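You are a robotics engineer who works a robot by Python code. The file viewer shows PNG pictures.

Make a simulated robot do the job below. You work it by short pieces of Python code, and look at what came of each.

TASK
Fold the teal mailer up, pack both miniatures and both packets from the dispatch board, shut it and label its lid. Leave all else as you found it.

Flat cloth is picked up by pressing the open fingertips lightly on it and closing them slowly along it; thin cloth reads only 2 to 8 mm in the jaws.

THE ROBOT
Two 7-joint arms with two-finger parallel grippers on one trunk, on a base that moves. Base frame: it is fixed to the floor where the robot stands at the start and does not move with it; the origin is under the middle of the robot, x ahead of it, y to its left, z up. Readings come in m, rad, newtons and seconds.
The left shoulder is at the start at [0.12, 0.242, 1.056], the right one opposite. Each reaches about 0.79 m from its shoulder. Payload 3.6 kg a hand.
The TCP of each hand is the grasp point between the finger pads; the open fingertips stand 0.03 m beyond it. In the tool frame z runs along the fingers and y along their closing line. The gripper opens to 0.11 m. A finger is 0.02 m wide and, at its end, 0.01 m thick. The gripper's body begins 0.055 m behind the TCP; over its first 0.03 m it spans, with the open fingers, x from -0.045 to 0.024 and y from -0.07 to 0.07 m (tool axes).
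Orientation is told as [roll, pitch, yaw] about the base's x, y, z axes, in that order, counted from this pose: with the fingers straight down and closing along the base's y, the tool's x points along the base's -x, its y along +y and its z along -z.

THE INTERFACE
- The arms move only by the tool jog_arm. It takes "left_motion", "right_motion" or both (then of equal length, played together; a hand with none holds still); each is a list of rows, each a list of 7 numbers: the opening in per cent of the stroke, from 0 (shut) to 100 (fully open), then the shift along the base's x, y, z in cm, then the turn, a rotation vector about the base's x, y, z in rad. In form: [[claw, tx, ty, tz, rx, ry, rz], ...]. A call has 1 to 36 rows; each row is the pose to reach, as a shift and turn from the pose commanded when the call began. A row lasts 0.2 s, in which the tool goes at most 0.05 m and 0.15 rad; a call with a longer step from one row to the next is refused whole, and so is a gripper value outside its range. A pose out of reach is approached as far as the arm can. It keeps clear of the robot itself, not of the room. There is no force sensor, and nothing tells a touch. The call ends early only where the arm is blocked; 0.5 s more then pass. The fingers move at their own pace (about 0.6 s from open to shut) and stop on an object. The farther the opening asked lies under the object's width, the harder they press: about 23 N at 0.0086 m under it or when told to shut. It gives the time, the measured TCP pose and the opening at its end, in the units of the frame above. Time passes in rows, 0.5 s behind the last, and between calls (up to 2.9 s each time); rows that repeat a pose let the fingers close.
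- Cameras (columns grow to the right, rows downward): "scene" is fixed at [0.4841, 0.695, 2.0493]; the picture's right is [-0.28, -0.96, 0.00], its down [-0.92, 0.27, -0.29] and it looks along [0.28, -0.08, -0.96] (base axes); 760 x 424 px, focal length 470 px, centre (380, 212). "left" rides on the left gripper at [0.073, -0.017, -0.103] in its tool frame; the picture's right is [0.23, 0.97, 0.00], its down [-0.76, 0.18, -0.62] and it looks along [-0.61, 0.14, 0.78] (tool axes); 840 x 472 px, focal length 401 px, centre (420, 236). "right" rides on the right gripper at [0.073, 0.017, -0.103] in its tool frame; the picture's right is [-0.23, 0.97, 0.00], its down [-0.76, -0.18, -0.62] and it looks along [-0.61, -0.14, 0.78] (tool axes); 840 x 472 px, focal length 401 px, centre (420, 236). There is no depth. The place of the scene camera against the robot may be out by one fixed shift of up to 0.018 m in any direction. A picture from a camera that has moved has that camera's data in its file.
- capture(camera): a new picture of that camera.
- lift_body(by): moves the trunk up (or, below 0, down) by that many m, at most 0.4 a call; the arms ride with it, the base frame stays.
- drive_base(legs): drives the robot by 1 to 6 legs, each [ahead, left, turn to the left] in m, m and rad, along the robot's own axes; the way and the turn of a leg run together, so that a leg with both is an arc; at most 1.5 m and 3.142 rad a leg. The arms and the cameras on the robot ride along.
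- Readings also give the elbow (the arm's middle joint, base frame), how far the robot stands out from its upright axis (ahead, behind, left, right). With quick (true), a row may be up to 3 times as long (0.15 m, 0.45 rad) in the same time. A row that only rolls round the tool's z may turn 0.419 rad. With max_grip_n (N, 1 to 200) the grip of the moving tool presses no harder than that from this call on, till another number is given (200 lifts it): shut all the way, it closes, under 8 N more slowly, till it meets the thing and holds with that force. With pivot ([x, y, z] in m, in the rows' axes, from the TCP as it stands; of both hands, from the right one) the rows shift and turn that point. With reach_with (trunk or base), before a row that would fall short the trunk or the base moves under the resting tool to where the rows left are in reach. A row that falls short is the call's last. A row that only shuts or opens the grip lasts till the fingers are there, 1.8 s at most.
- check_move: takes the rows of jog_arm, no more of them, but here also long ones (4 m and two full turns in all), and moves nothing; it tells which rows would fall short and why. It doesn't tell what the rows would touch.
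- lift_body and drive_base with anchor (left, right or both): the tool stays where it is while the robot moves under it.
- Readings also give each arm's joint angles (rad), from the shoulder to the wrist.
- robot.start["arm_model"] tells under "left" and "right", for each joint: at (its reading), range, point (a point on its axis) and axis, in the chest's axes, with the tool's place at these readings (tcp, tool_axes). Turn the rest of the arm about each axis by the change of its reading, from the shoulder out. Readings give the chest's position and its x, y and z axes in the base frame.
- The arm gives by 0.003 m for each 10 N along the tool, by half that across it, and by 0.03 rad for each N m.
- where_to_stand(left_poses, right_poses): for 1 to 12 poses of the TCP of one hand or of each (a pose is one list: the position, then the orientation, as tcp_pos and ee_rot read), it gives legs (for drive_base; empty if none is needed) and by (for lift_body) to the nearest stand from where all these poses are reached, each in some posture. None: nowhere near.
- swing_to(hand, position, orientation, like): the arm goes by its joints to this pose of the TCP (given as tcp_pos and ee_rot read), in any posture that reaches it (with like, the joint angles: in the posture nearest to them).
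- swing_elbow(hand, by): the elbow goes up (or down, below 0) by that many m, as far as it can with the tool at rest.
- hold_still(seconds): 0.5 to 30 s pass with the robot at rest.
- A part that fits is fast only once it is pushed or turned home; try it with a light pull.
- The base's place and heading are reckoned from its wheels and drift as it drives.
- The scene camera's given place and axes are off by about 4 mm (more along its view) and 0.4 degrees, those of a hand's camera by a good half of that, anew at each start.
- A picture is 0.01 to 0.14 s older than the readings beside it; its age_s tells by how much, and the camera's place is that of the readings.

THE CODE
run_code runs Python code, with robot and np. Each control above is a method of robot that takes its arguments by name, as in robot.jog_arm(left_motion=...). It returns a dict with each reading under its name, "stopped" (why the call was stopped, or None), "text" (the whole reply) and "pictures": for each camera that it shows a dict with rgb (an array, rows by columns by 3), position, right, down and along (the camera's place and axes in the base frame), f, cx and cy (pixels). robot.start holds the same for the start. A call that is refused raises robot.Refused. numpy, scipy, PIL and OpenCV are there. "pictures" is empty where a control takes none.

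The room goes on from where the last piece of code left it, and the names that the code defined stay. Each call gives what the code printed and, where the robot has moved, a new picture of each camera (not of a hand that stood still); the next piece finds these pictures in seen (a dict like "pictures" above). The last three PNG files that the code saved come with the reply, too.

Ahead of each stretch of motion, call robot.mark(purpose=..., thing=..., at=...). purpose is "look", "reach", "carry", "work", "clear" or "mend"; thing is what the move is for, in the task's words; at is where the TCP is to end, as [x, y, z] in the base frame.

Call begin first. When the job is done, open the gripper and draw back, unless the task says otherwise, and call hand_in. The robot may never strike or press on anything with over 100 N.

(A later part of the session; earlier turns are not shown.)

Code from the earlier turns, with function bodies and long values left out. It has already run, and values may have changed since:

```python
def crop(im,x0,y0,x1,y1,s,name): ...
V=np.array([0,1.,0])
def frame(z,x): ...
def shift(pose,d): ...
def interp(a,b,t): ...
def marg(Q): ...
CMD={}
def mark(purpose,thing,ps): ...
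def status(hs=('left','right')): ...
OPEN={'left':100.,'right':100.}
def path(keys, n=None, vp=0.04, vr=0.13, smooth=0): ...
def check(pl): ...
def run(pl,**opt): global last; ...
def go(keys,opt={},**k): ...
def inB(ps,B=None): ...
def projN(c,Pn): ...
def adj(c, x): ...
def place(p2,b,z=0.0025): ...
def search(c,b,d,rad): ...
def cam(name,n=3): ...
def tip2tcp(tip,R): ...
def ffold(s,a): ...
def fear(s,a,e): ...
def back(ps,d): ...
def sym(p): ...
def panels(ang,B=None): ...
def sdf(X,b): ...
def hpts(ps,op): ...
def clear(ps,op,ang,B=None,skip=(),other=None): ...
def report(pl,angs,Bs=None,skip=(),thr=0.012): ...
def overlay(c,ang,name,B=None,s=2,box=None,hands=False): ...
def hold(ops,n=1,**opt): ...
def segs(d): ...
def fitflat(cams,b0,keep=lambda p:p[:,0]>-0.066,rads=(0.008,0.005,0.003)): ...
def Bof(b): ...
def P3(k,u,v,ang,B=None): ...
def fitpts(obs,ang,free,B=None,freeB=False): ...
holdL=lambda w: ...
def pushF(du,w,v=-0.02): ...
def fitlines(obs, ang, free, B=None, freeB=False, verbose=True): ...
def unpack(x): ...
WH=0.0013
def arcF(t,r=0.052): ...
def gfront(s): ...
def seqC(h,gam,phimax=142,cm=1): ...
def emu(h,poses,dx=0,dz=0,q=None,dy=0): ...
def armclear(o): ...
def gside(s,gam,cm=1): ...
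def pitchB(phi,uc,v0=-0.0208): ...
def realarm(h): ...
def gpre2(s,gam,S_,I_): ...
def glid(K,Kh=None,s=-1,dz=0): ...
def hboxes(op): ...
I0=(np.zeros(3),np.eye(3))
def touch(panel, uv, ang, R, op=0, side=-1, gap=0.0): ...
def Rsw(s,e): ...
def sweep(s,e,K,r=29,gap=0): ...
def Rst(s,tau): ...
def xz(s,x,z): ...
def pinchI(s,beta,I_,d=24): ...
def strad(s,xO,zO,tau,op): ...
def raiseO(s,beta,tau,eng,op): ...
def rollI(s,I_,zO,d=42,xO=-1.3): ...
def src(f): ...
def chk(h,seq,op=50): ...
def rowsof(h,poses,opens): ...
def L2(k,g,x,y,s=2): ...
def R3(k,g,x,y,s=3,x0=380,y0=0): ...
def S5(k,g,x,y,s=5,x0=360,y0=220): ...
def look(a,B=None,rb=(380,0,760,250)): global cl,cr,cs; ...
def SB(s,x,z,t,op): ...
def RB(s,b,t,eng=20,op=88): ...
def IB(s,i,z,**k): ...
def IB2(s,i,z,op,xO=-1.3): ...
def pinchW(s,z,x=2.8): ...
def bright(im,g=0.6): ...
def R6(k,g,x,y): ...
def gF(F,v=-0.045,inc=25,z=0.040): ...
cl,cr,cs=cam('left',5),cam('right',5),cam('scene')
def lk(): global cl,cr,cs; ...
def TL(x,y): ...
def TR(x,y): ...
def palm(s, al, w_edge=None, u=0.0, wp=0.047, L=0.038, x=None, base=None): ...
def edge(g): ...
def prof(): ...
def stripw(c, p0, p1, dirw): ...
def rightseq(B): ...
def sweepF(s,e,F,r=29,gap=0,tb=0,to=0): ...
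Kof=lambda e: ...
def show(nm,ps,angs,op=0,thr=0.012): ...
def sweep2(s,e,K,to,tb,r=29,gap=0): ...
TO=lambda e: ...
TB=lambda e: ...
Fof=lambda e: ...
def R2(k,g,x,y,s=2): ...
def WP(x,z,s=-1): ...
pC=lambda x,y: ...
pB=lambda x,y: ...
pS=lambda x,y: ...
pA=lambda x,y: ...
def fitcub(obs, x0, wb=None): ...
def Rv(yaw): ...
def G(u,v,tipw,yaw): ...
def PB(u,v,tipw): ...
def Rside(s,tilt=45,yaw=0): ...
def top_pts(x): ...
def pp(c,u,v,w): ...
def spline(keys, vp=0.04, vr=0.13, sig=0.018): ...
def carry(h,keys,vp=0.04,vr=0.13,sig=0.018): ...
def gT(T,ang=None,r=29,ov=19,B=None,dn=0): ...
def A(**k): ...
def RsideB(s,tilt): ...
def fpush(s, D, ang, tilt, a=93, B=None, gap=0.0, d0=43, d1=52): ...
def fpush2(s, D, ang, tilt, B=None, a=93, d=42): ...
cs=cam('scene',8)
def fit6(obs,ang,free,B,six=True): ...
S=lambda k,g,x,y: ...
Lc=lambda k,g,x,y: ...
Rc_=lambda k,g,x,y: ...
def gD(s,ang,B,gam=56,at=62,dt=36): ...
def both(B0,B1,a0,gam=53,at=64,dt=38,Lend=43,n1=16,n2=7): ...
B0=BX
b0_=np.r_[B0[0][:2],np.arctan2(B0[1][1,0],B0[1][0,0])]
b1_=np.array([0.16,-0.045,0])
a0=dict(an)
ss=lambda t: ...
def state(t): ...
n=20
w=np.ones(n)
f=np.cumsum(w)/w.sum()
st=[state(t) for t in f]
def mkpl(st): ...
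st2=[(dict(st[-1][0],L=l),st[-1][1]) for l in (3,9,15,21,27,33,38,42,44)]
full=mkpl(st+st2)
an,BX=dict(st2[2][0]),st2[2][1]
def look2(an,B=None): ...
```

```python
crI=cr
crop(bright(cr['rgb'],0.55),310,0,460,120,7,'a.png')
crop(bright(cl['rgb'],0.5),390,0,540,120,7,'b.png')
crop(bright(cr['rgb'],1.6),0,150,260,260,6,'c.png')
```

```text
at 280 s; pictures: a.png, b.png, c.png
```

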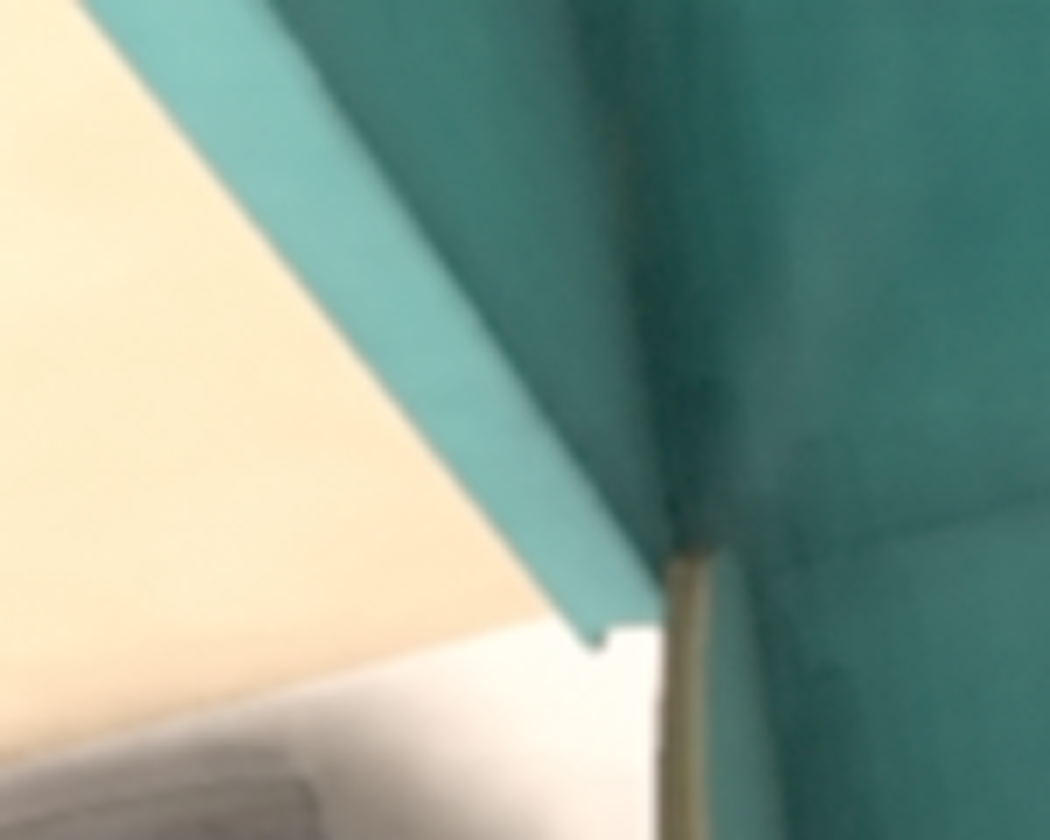

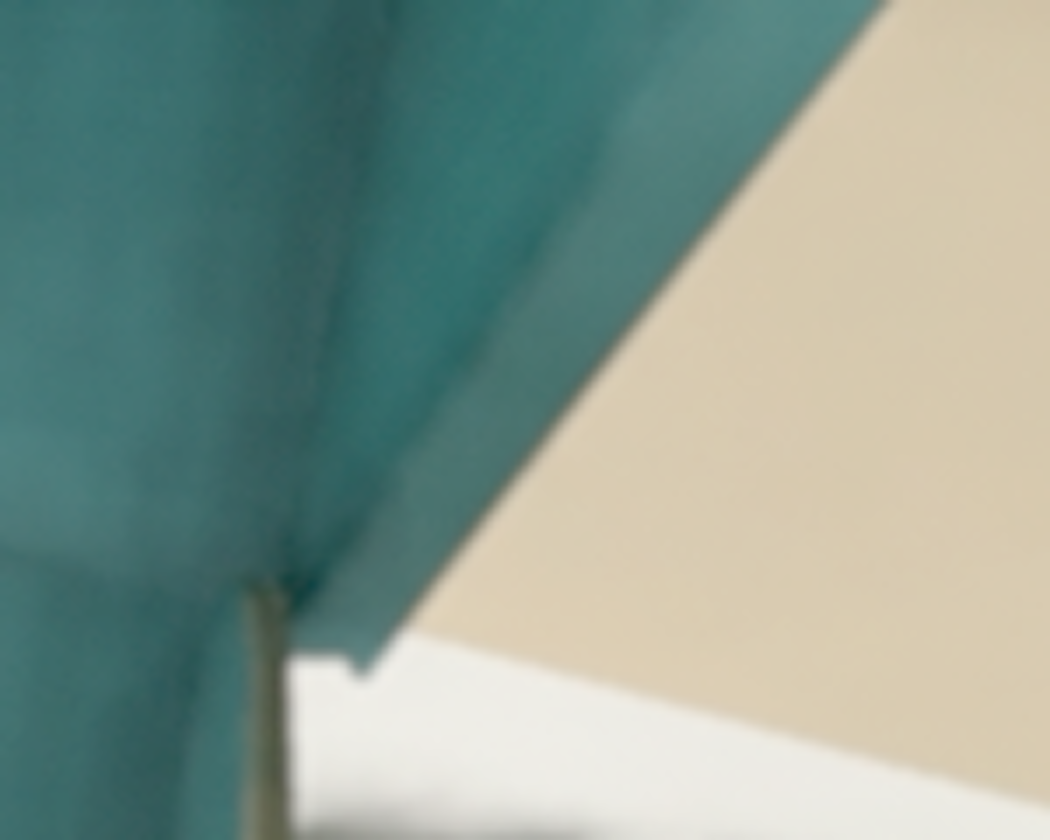

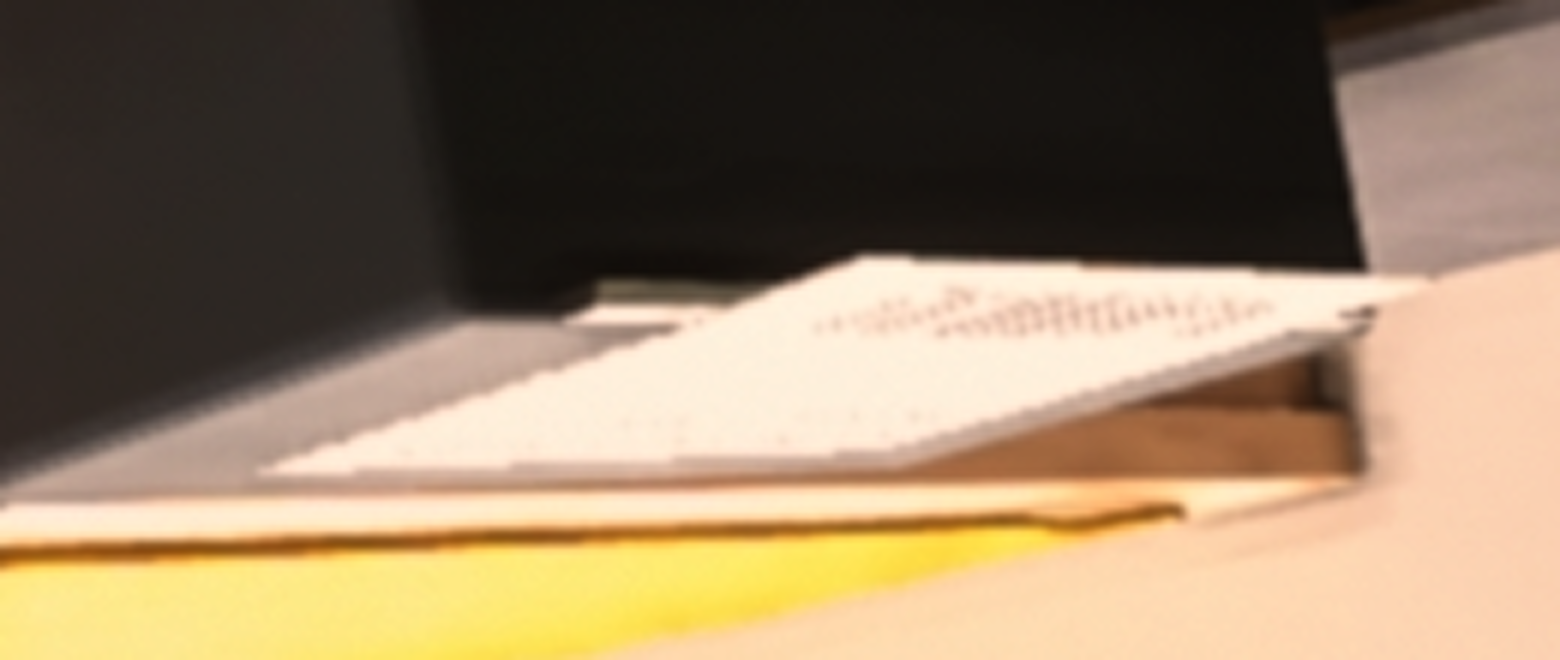

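```python
st3=[(dict(st[-1][0],L=l,Dl=94,Dr=94),st[-1][1]) for l in (18,23,29,35,40,43.5,45)]
pl=mkpl(st3)
mark('work','mailer lid',pl['right'][0][-1])
run(pl)
an,BX=dict(st3[-1][0]),st3[-1][1]
look2(an)
```

```text
left t 281.2 [124.5  53.8  89.5] err mm [-1.   0.7  1. ] deg [-0.3  0.   0.4] open 0.0024 q [ 0.52  0.49 -1.44  1.66 -0.5  -1.52  2.33] elbow [-0.16  0.29  0.22]
right t 281.2 [ 127.  -143.5   90. ] err mm [ 1.5 -0.4  1.5] deg [-0.1 -0.1  0.4] open 0.0025 q [ 0.07  0.14 -0.78  1.58 -1.08 -0.94  1.84] elbow [-0.27 -0.33  0.17]
at 281 s; pictures: scene, right, left, b.png, c.png, a.png
```

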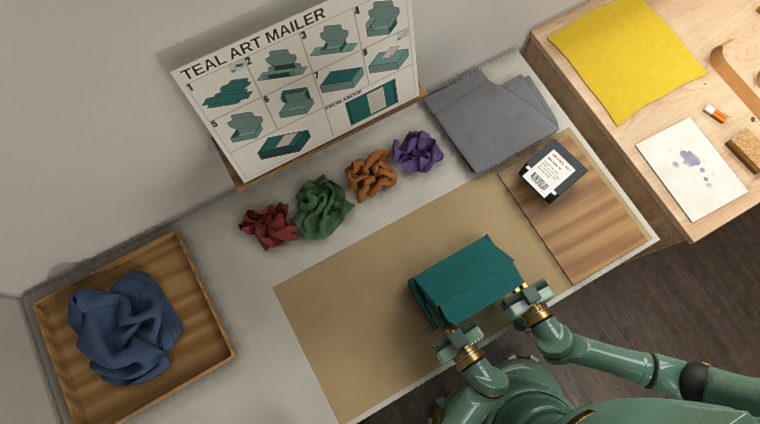

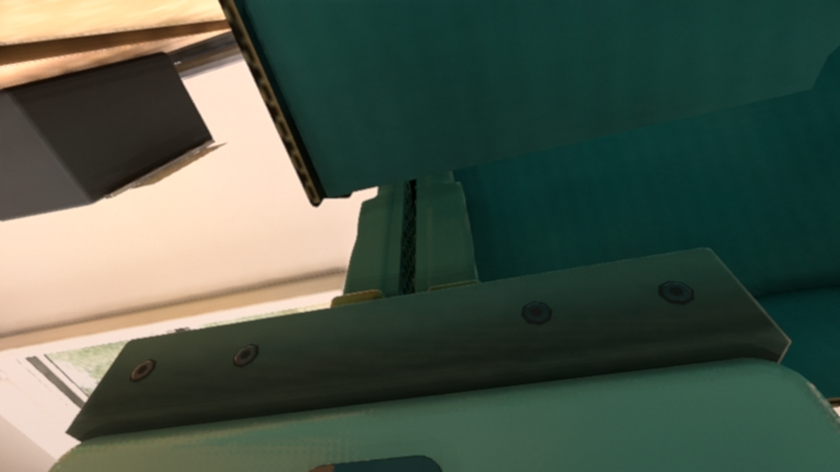

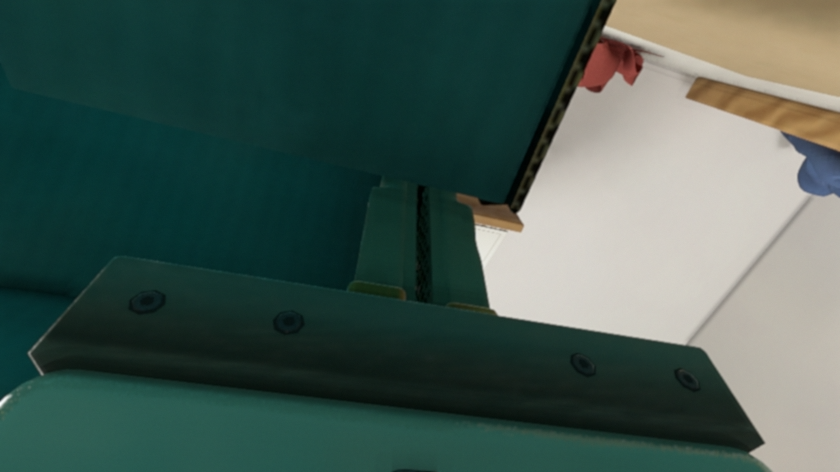

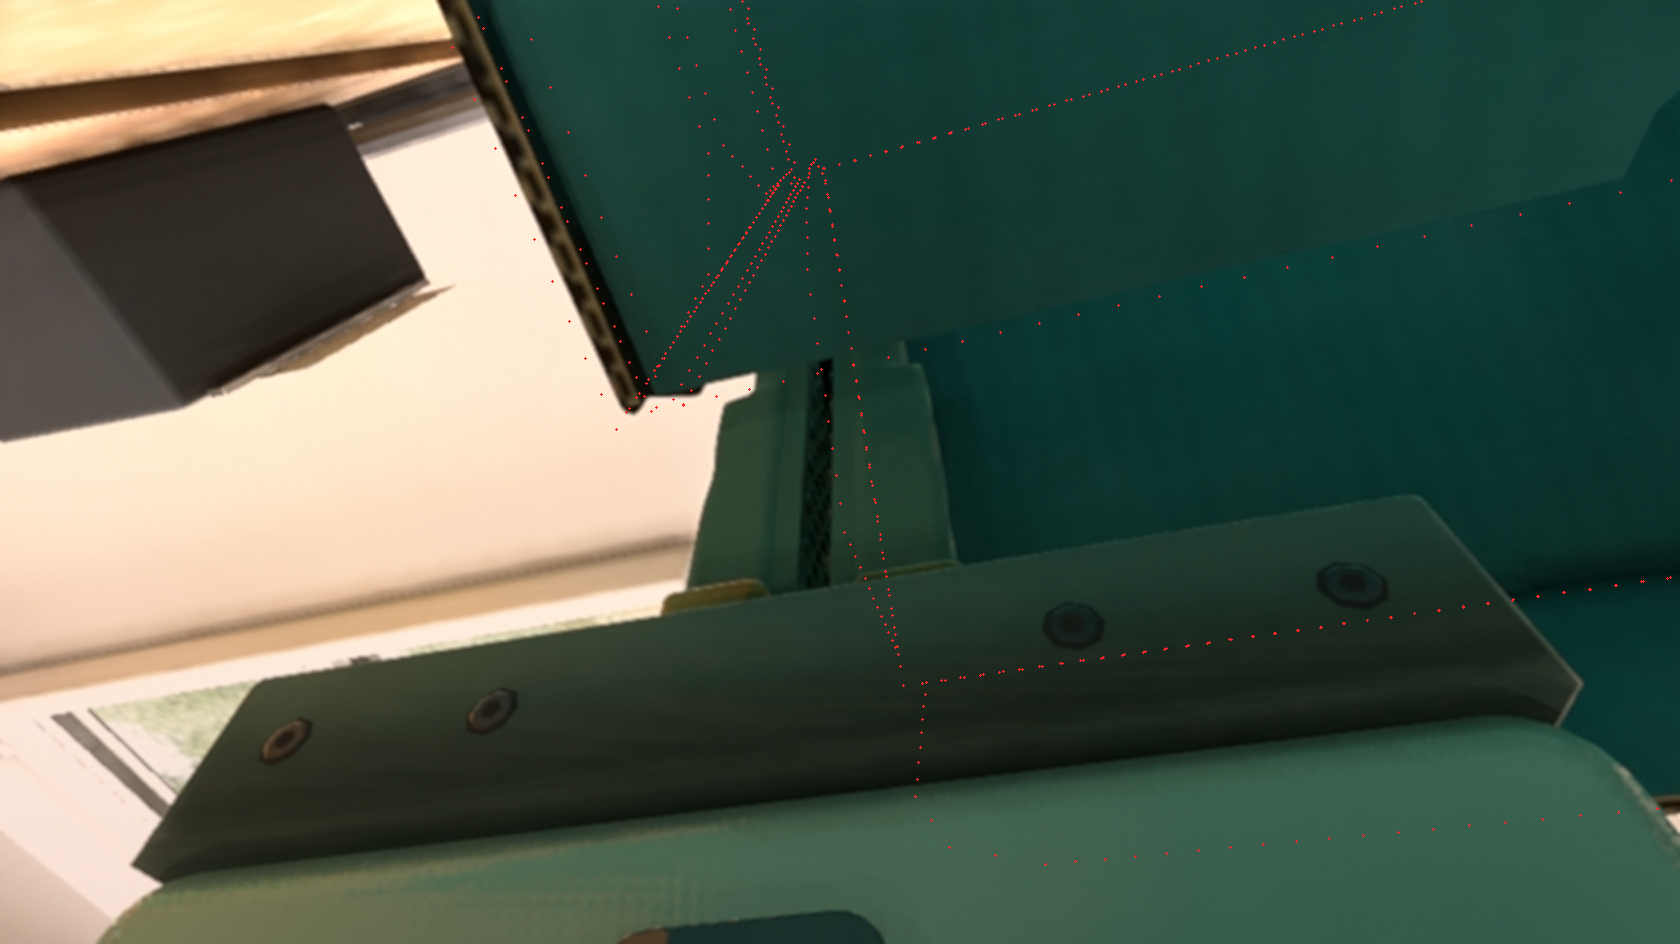

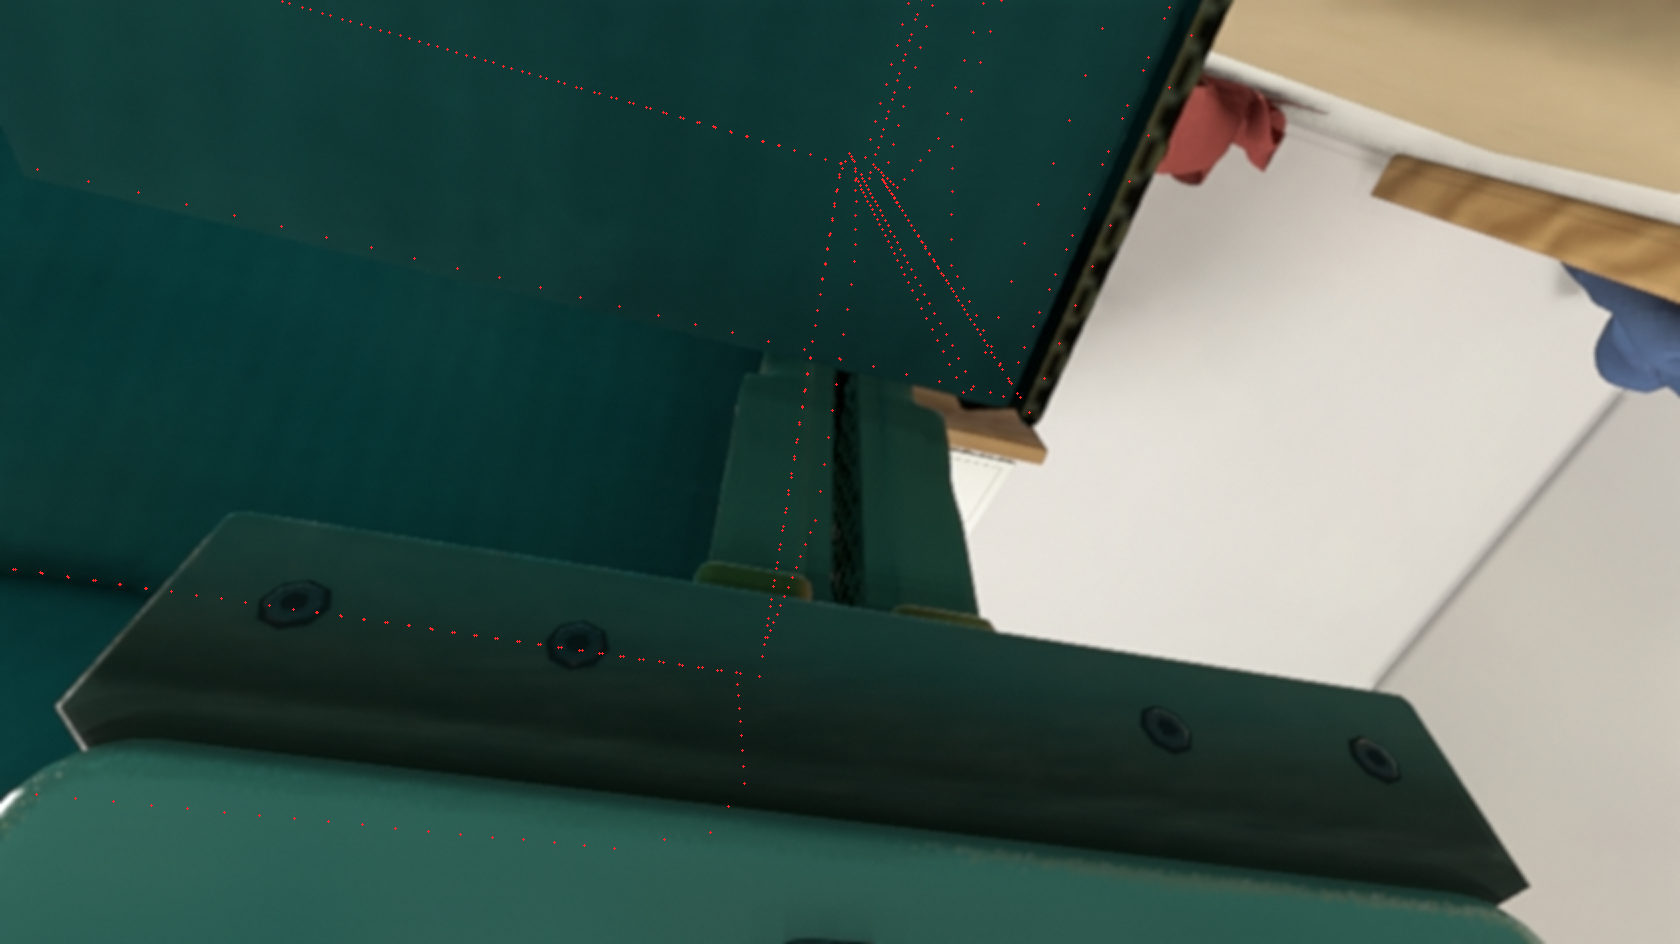

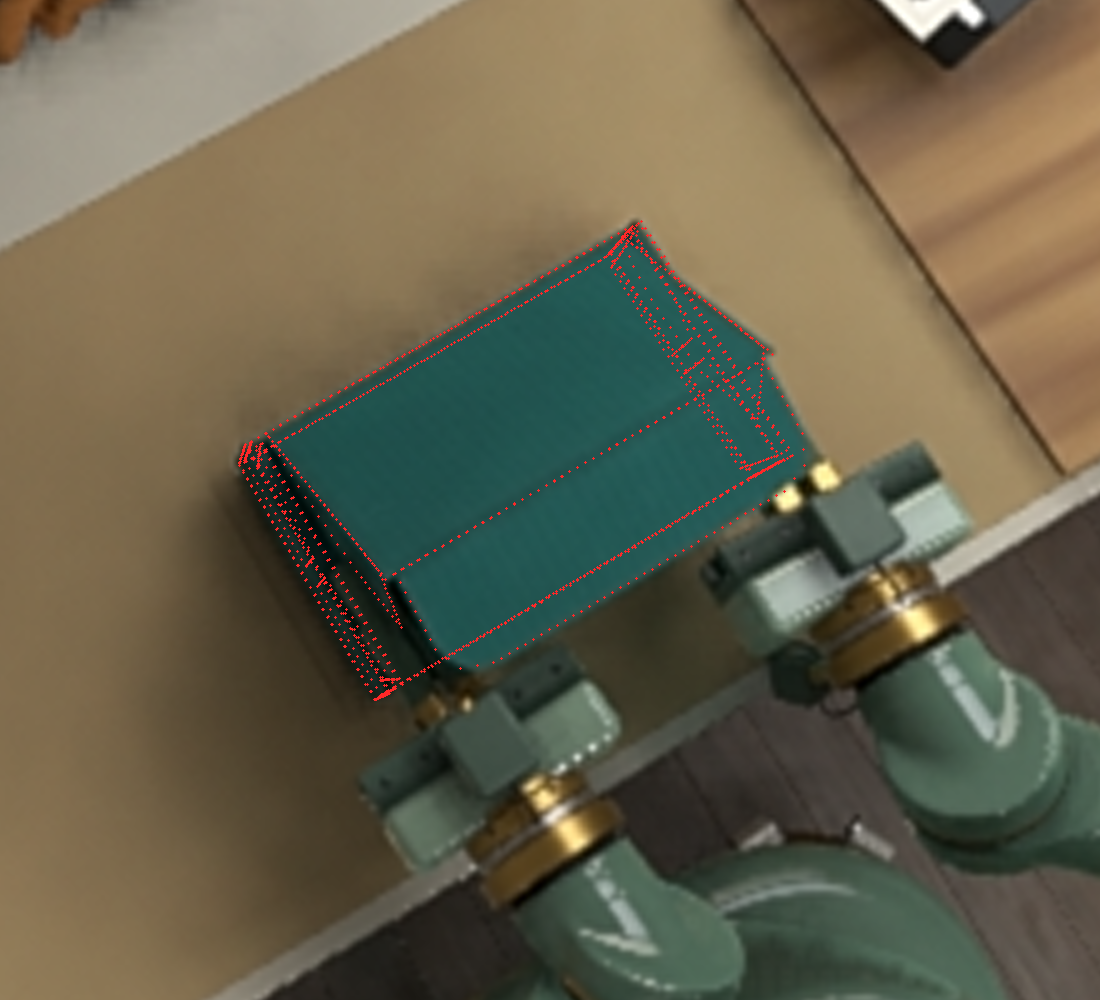

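```python
crJ=cr
BX=Bof([0.1598,-0.045,0]);an.update(K=89.5,L=45,T=62,Or=89.5)
def Rt(e=57): e=np.radians(e);return frame([np.cos(e),0,-np.sin(e)],-V)
def tk(phi,T,r=29,g=32,e=57,v=0.005,gap=0,B=None,ang=None):
    a=dict(ang or an);a['L']=180-phi-a['K'];a['T']=T;P=panels(a,I0)['T'];R=Rt(e);n=-P[1][:,2]
    dl=np.radians(max(0,(90-e)-(T-phi)));off=1.2+4*np.sin(dl)+6*(1-np.cos(dl))+gap
    E=P[0]+P[1]@np.array([0.2592+r/1000,v,WH])+n*off/1000
    return inB(tip2tcp(E-R[:,1]*g/2000,R),B),a
r0=CMD['right'];t0,_=tk(45.5,62,gap=9)
r1=back(r0,0.047);Rm=lambda t:interp(r0,t0,t)[1]
k2=tip2tcp([0.085,-0.175,0.108],Rm(0.15));k3=tip2tcp([0.075,-0.175,0.15],Rm(0.5));k4=tip2tcp([0.10,-0.11,0.182],Rm(0.9));k5=shift(t0,[0,-0.005,0.012])
pl=carry('right',[(r1,13),(k2,13),(k3,20),(k4,29),(k5,29),(t0,29)],vp=0.03,sig=0.012)
report(pl,A(Dr=89),thr=0.02)
for i,(p,o_) in enumerate(zip(*pl['right'])):
    c=clear(p,o_,A(Dr=89),other=(CMD['left'],2));print(i,{k:(round(float(v[0])*1000,1),v[1]) for k,v in c.items() if v[0]<0.012},end=' ')
print()
keys=[(45,66),(40,80),(35,93),(31,103),(28,109),(26,110),(22,106),(19,103)]
ps=[tk(*k) for k in keys]
for (p,a),k in zip(ps,keys):
    c=clear(p,29,a);print(k,(p[0]*1000).round(),{k:(round(float(v[0])*1000,1),v[1]) for k,v in c.items() if v[0]<0.02})
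o=emu('right',[r0]+pl['right'][0]+[p for p,a in ps]);Q=np.array([x[0] for x in o]);print('err %.4f'%max(x[1] for x in o),'marg %.2f'%marg(Q).min(),Q[-1].round(2),np.array([x[3] for x in o]).min(0))
check(pl)
```

```text
right 18 {'F': (16.8, 'fin-', 0), 'T': (7.8, 'tip+', 17), 'EFr': (15.7, 'tip-', 0), 'Or': (9.8, 'tip-', 0), 'Sr': (9.2, 'tip-', 0), 'Ir': (10.3, 'tip-', 0), 'Dr': (-3.6, 'tip-', 0), 'table': (4.0, 'cam', 0), 'L': (19.7, 'tip-', 17)}
0 {'Or': (9.8, 'tip-'), 'Sr': (9.2, 'tip-'), 'Ir': (10.3, 'tip-'), 'Dr': (-3.6, 'tip-'), 'table': (4.0, 'cam')} 1 {'Dr': (3.2, 'tip-')} 2 {} 3 {} 4 {} 5 {} 6 {} 7 {} 8 {} 9 {} 10 {} 11 {} 12 {} 13 {} 14 {} 15 {} 16 {} 17 {'T': (7.8, 'tip+')} 
(45, 66) [105. -40. 182.] {'L': (8.0, 'tip-'), 'T': (-0.2, 'tip+')}
(40, 80) [102. -40. 164.] {'L': (1.5, 'tip-'), 'T': (0.2, 'tip+')}
(35, 93) [101. -40. 149.] {'L': (0.5, 'tip-'), 'T': (0.4, 'tip+')}
(31, 103) [103. -40. 138.] {'L': (-0.8, 'tip-'), 'T': (0.5, 'tip+')}
(28, 109) [104. -40. 131.] {'L': (-0.4, 'tip-'), 'T': (0.5, 'tip+')}
(26, 110) [103. -40. 126.] {'L': (-0.9, 'tip-'), 'T': (0.5, 'tip+')}
(22, 106) [100. -40. 118.] {'F': (13.4, 'tip+'), 'L': (-2.4, 'tip-'), 'T': (0.5, 'tip+')}
(19, 103) [ 97. -40. 112.] {'F': (7.1, 'tip+'), 'L': (-3.4, 'tip-'), 'T': (0.5, 'tip+')}
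err 0.0000 marg 0.21 [ 0.59  0.06 -1.12  1.68  0.64 -1.97  0.19] [-0.126 -0.209  0.117]
every row is in reach
at 281 s; pictures: scene
```

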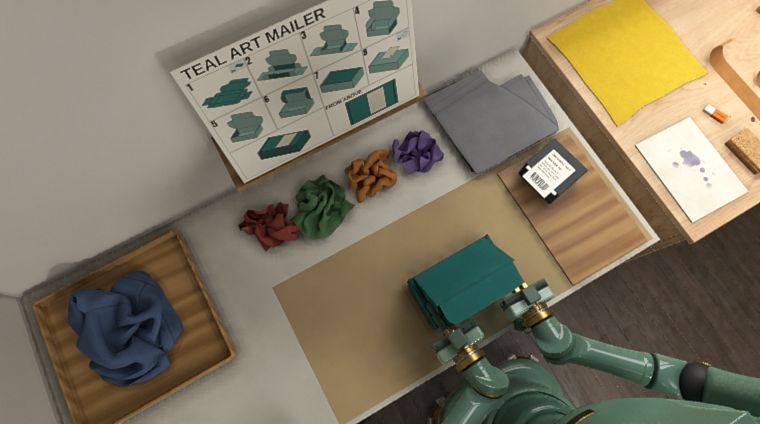

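```python
mark('clear','right flap of the mailer lid',r1)
hold({'right':13},1,max_grip_n=200)
t0,_=tk(45.5,62,r=28,gap=9)
pl=carry('right',[(r1,13),(k2,13),(k3,20),(k4,29),(k5,29),(t0,29)],vp=0.03,sig=0.012)
mark('reach','tuck flap of the mailer lid',t0)
run(pl)
an.update(Dr=89)
look2(an)
```

```text
right t 282.0 [ 127.3 -144.7   88.1] err mm [ 1.8 -1.6 -0.4] deg [-0.2 -0.1  0.4] open 0.0146 q [ 0.07  0.15 -0.78  1.58 -1.08 -0.94  1.84] elbow [-0.27 -0.33  0.17]
right t 286.0 [103.5 -40.9 193.9] err mm [ 0.4 -0.9  0. ] deg [-0.1 -0.1  0.1] open 0.0313 q [ 0.59 -0.05 -0.94  1.81  0.78 -2.31  0.2 ] elbow [-0.12 -0.27  0.22]
at 286 s; pictures: scene, right, b.png, c.png, a.png
```

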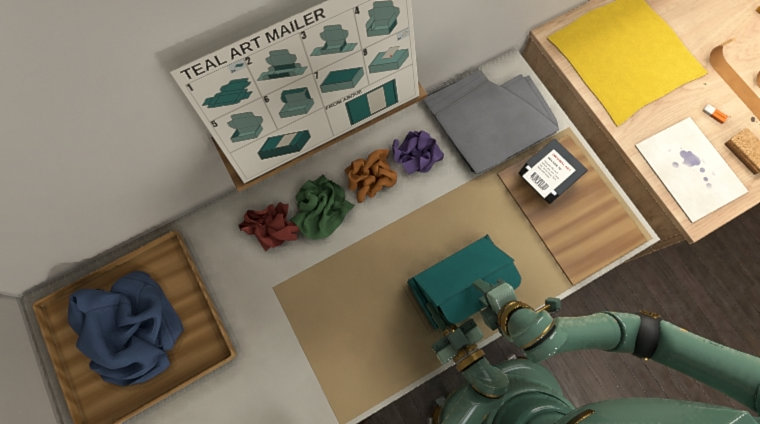

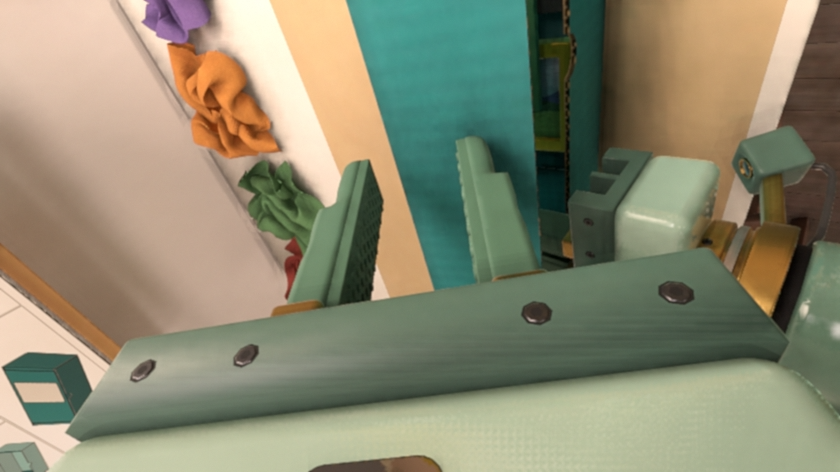

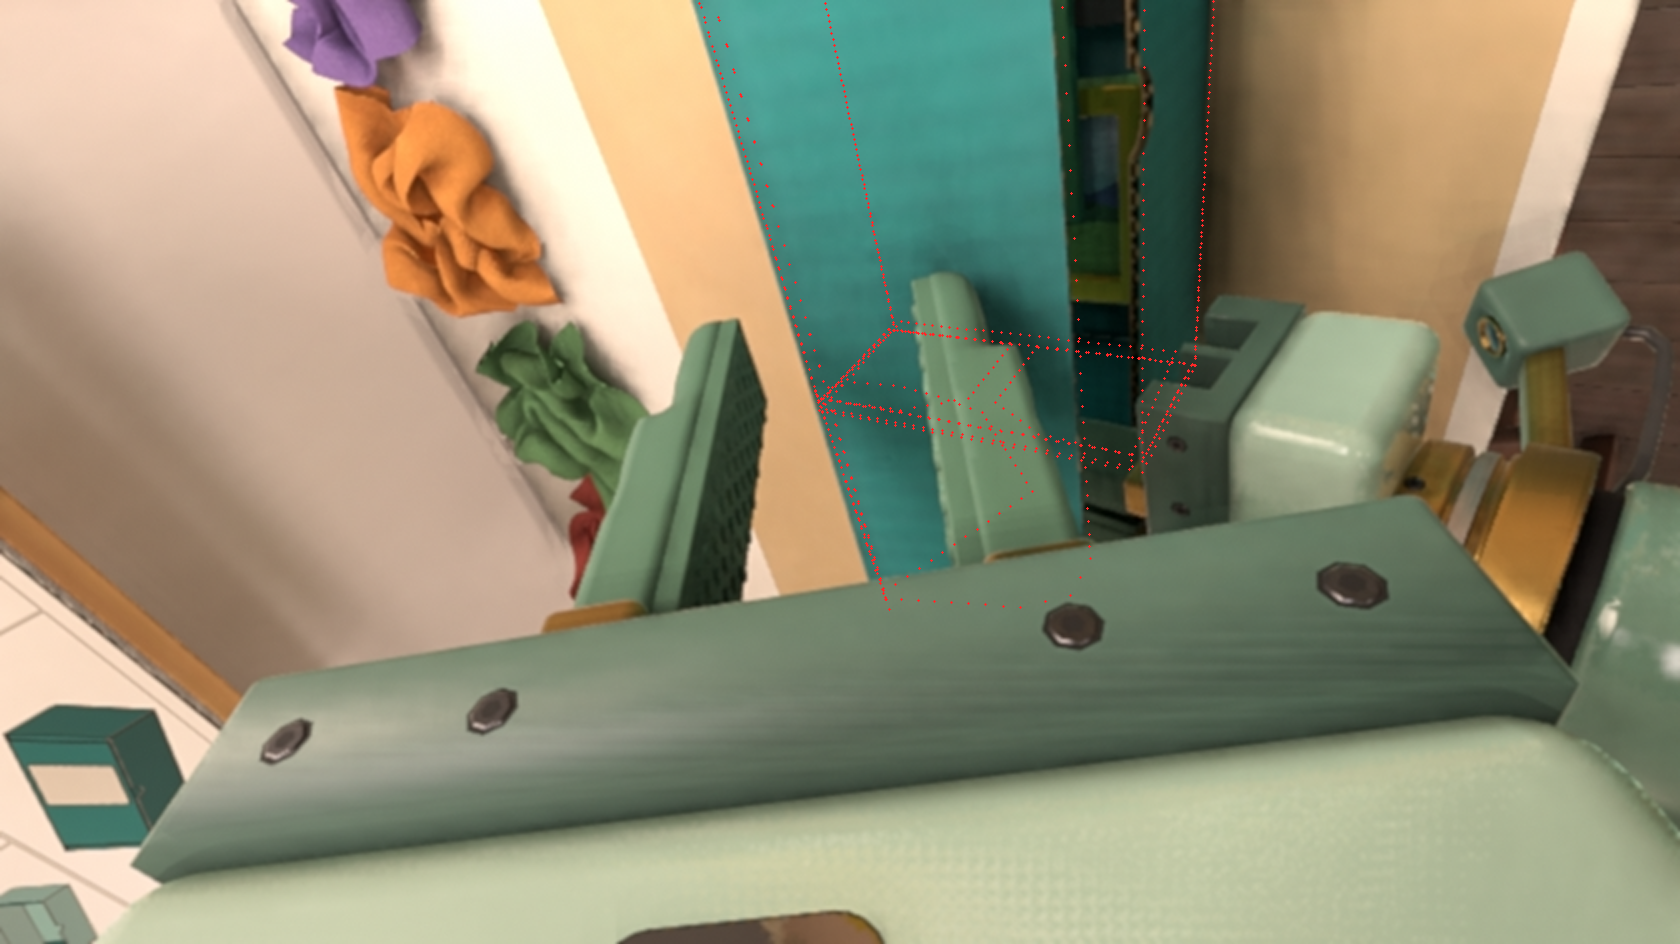

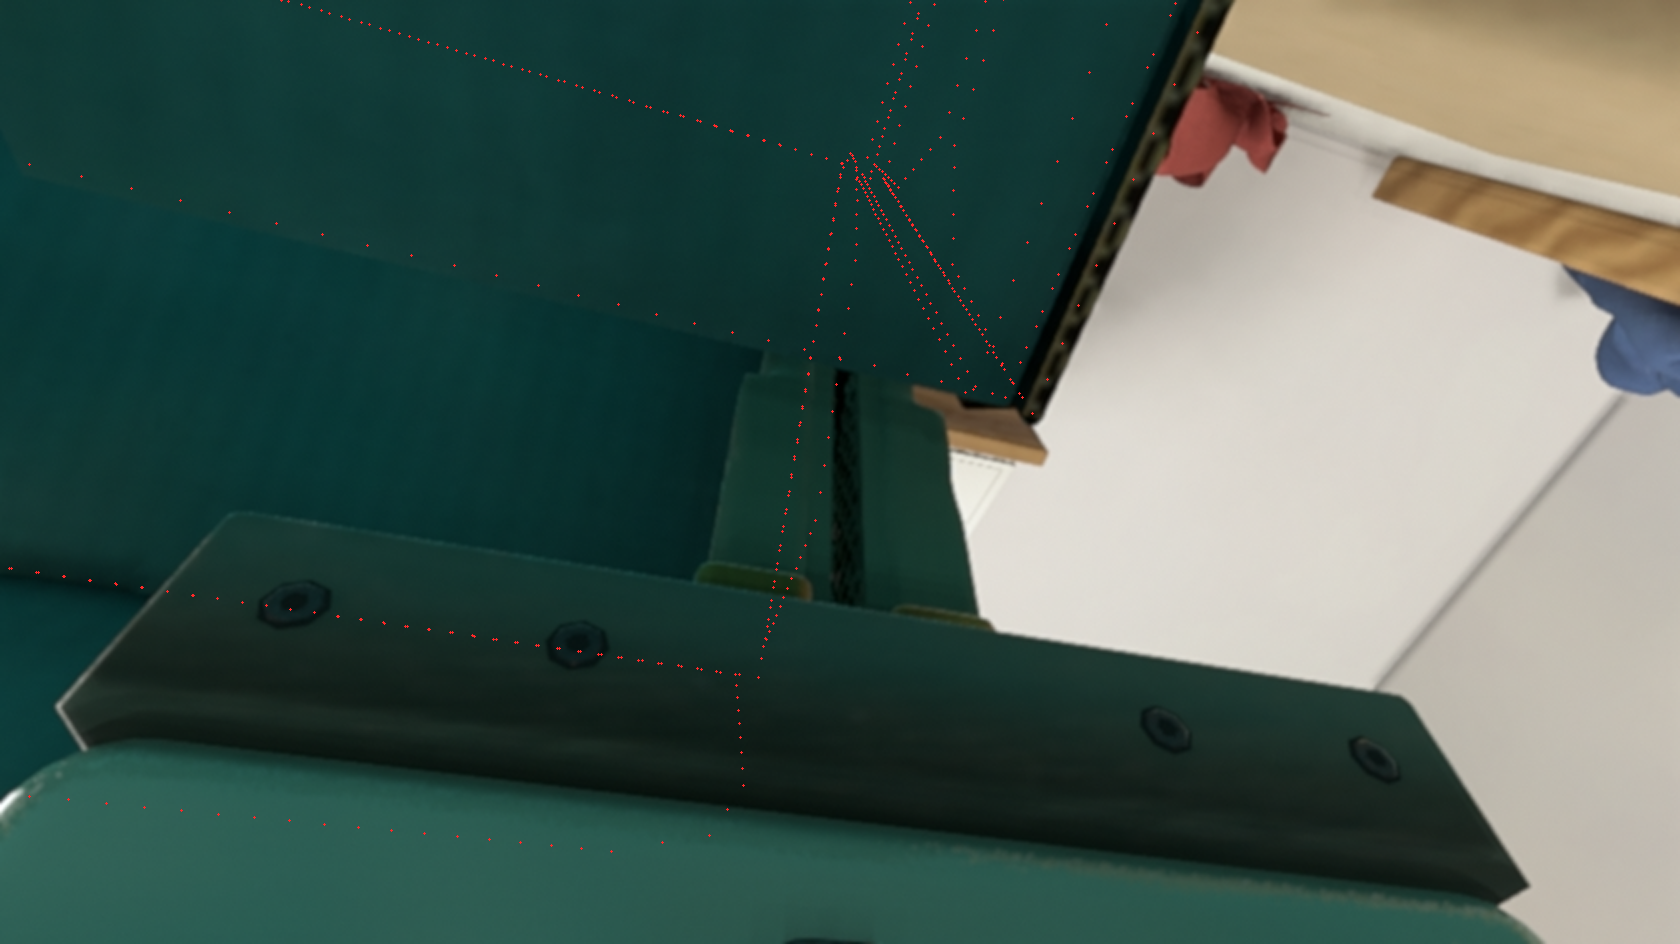

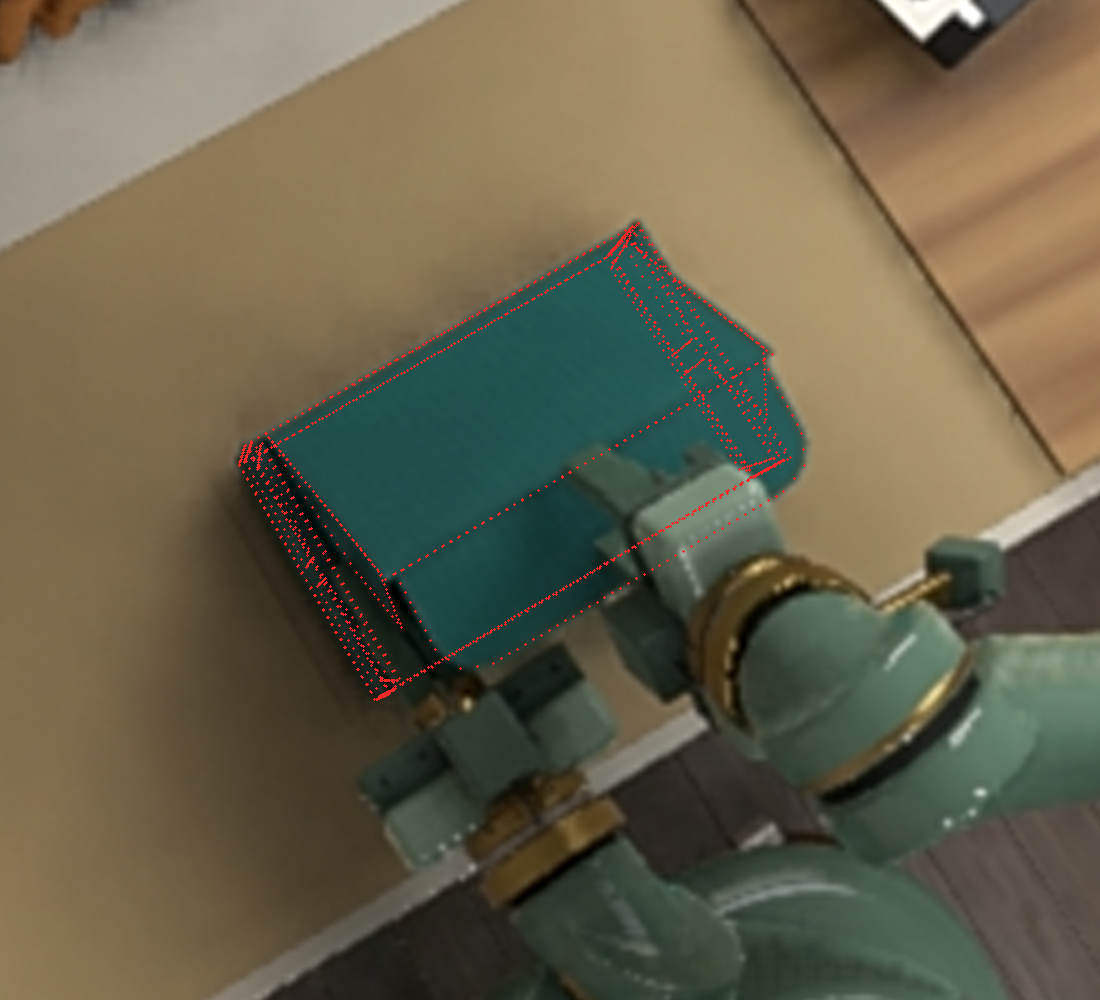

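```python
def HP(tipw,u=0.025,v=0.1168): return inB(tip2tcp([u,v,tipw],Rside(1,80)))
l0=CMD['left'];h0=HP(0.076);Rm=lambda t:interp(l0,h0,t)[1]
l1=back(l0,0.047)
keysL=[(l1,13),(tip2tcp([0.088,0.088,0.106],Rm(0.15)),13),(tip2tcp([0.105,0.115,0.112],Rm(0.5)),4),(tip2tcp([0.16,0.098,0.10],Rm(0.88)),0),(HP(0.088,v=0.12),0),(h0,0)]
t1,a1=tk(45.3,65,r=28)
C0,O0=dict(CMD),dict(OPEN);CMD['right']=t1;OPEN['left']=13
pl=carry('left',keysL,vp=0.03,sig=0.012)
for i,(p,o_) in enumerate(zip(*pl['left'])):
    c=clear(p,o_,A(Dl=89,T=65),other=(t1,29));print(i,{k:(round(float(v[0])*1000,1),v[1]) for k,v in c.items() if v[0]<0.014})
CMD.update(C0);OPEN.update(O0)
o=emu('left',[l0]+pl['left'][0]+[HP(0.063)]);Q=np.array([x[0] for x in o]);print('err %.4f'%max(x[1] for x in o),'marg %.2f'%marg(Q).min(),Q[-1].round(2),np.array([x[3] for x in o]).min(0),armclear(o))
for k in [(45,66),(35,93),(26,110),(10,95)]:
    p,a=tk(*k);c=clear(HP(0.065),0,a,other=(p,29));print(k,{k:(round(float(v[0])*1000,1),v[1]) for k,v in c.items() if v[0]<0.05})
check(pl)
```

```text
0 {'Ol': (9.1, 'tip+'), 'Sl': (8.5, 'tip+'), 'Il': (9.7, 'tip+'), 'Dl': (1.3, 'tip+'), 'table': (3.9, 'cam')}
1 {'Ol': (13.7, 'tip+'), 'Sl': (13.2, 'tip+'), 'Dl': (2.5, 'tip+')}
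2 {'Dl': (12.3, 'tip-')}
3 {}
4 {}
5 {}
6 {}
7 {}
8 {}
9 {}
10 {}
11 {}
12 {}
13 {}
14 {}
15 {}
16 {}
17 {'L': (9.6, 'tip+'), 'Dl': (7.6, 'tip-')}
18 {'L': (7.2, 'tip+'), 'T': (11.9, 'body'), 'Ol': (9.9, 'tip+'), 'Sl': (10.3, 'tip+'), 'Il': (11.3, 'tip+'), 'Dl': (3.4, 'tip-')}
err 0.0000 marg 0.35 [ 1.44  0.44 -1.94  1.25  1.99 -1.13 -0.49] [-0.119  0.044  0.117] {'racks': (0.095, 5), 'blue': (0.183, 3), 'disp': (0.42, 0), 'board': (0.324, 0), 'table': (0.096, 0)}
(45, 66) {'K': (31.2, 'tip+'), 'L': (5.0, 'body'), 'T': (9.9, 'body'), 'EFl': (26.6, 'tip-'), 'EKl': (4.5, 'tip+'), 'Ol': (-1.0, 'tip+'), 'Sl': (-0.5, 'tip+'), 'Il': (0.5, 'tip+'), 'Dl': (5.0, 'body')}
(35, 93) {'K': (31.2, 'tip+'), 'L': (7.4, 'tip+'), 'T': (16.8, 'body'), 'EFl': (26.6, 'tip-'), 'EKl': (4.5, 'tip+'), 'Ol': (-1.0, 'tip+'), 'Sl': (-0.5, 'tip+'), 'Il': (0.5, 'tip+'), 'Dl': (5.1, 'tip+')}
(26, 110) {'K': (31.2, 'tip+'), 'L': (6.2, 'tip+'), 'T': (33.5, 'body'), 'EFl': (26.6, 'tip-'), 'EKl': (4.5, 'tip+'), 'Ol': (-1.0, 'tip+'), 'Sl': (-0.5, 'tip+'), 'Il': (0.5, 'tip+'), 'Dl': (5.0, 'tip+')}
(10, 95) {'K': (31.2, 'tip+'), 'L': (4.5, 'tip+'), 'EFl': (26.6, 'tip-'), 'EKl': (4.5, 'tip+'), 'Ol': (-1.0, 'tip+'), 'Sl': (-0.5, 'tip+'), 'Il': (0.5, 'tip+'), 'Dl': (4.2, 'tip-')}
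every row is in reach
at 286 s; pictures: scene
```

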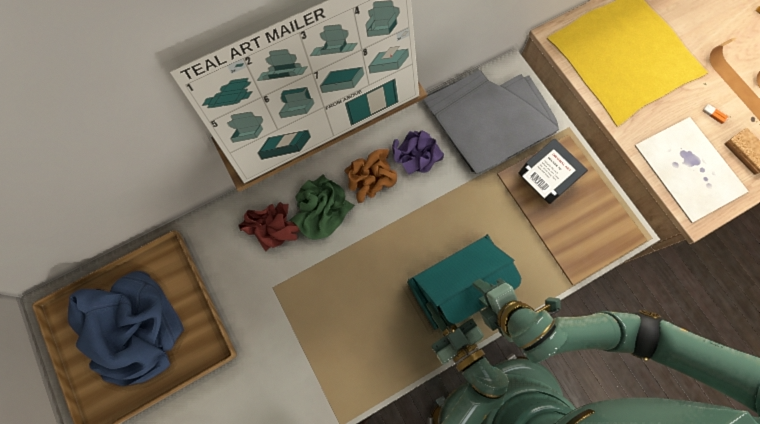

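```python
mark('reach','tuck flap of the mailer lid',t1)
run({'right':([interp(CMD['right'],t1,0.6),t1,t1],[29]*3),'left':([l0]*3,[0,0,13])},max_grip_n=200)
pl=carry('left',keysL,vp=0.03,sig=0.012)
mark('reach','left side wall of the teal mailer',h0)
run(pl)
an.update(Dl=89,T=65,L=45.2)
look2(an)
```

```text
right t 286.9 [106.4 -40.  183. ] err mm [ 0.7 -0.  -0.1] deg [ 0.2 -0.2  0. ] open 0.0314 q [ 0.6  -0.03 -0.96  1.79  0.76 -2.25  0.19] elbow [-0.12 -0.27  0.22]
left t 286.9 [125.7  53.3  88.2] err mm [ 0.2  0.3 -0.3] deg [-0.6 -0.1  0.2] open 0.0142 q [ 0.52  0.49 -1.44  1.66 -0.51 -1.52  2.33] elbow [-0.16  0.3   0.22]
left t 291.1 [184.1  77.3 107.1] err mm [-0.7  0.3  1.6] deg [-0.1  0.1  0.1] open 0.0 q [ 1.57  0.4  -2.14  1.28  2.13 -1.01 -0.53] elbow [0.   0.28 0.45]
at 291 s; pictures: scene, right, left, b.png, c.png, a.png
```

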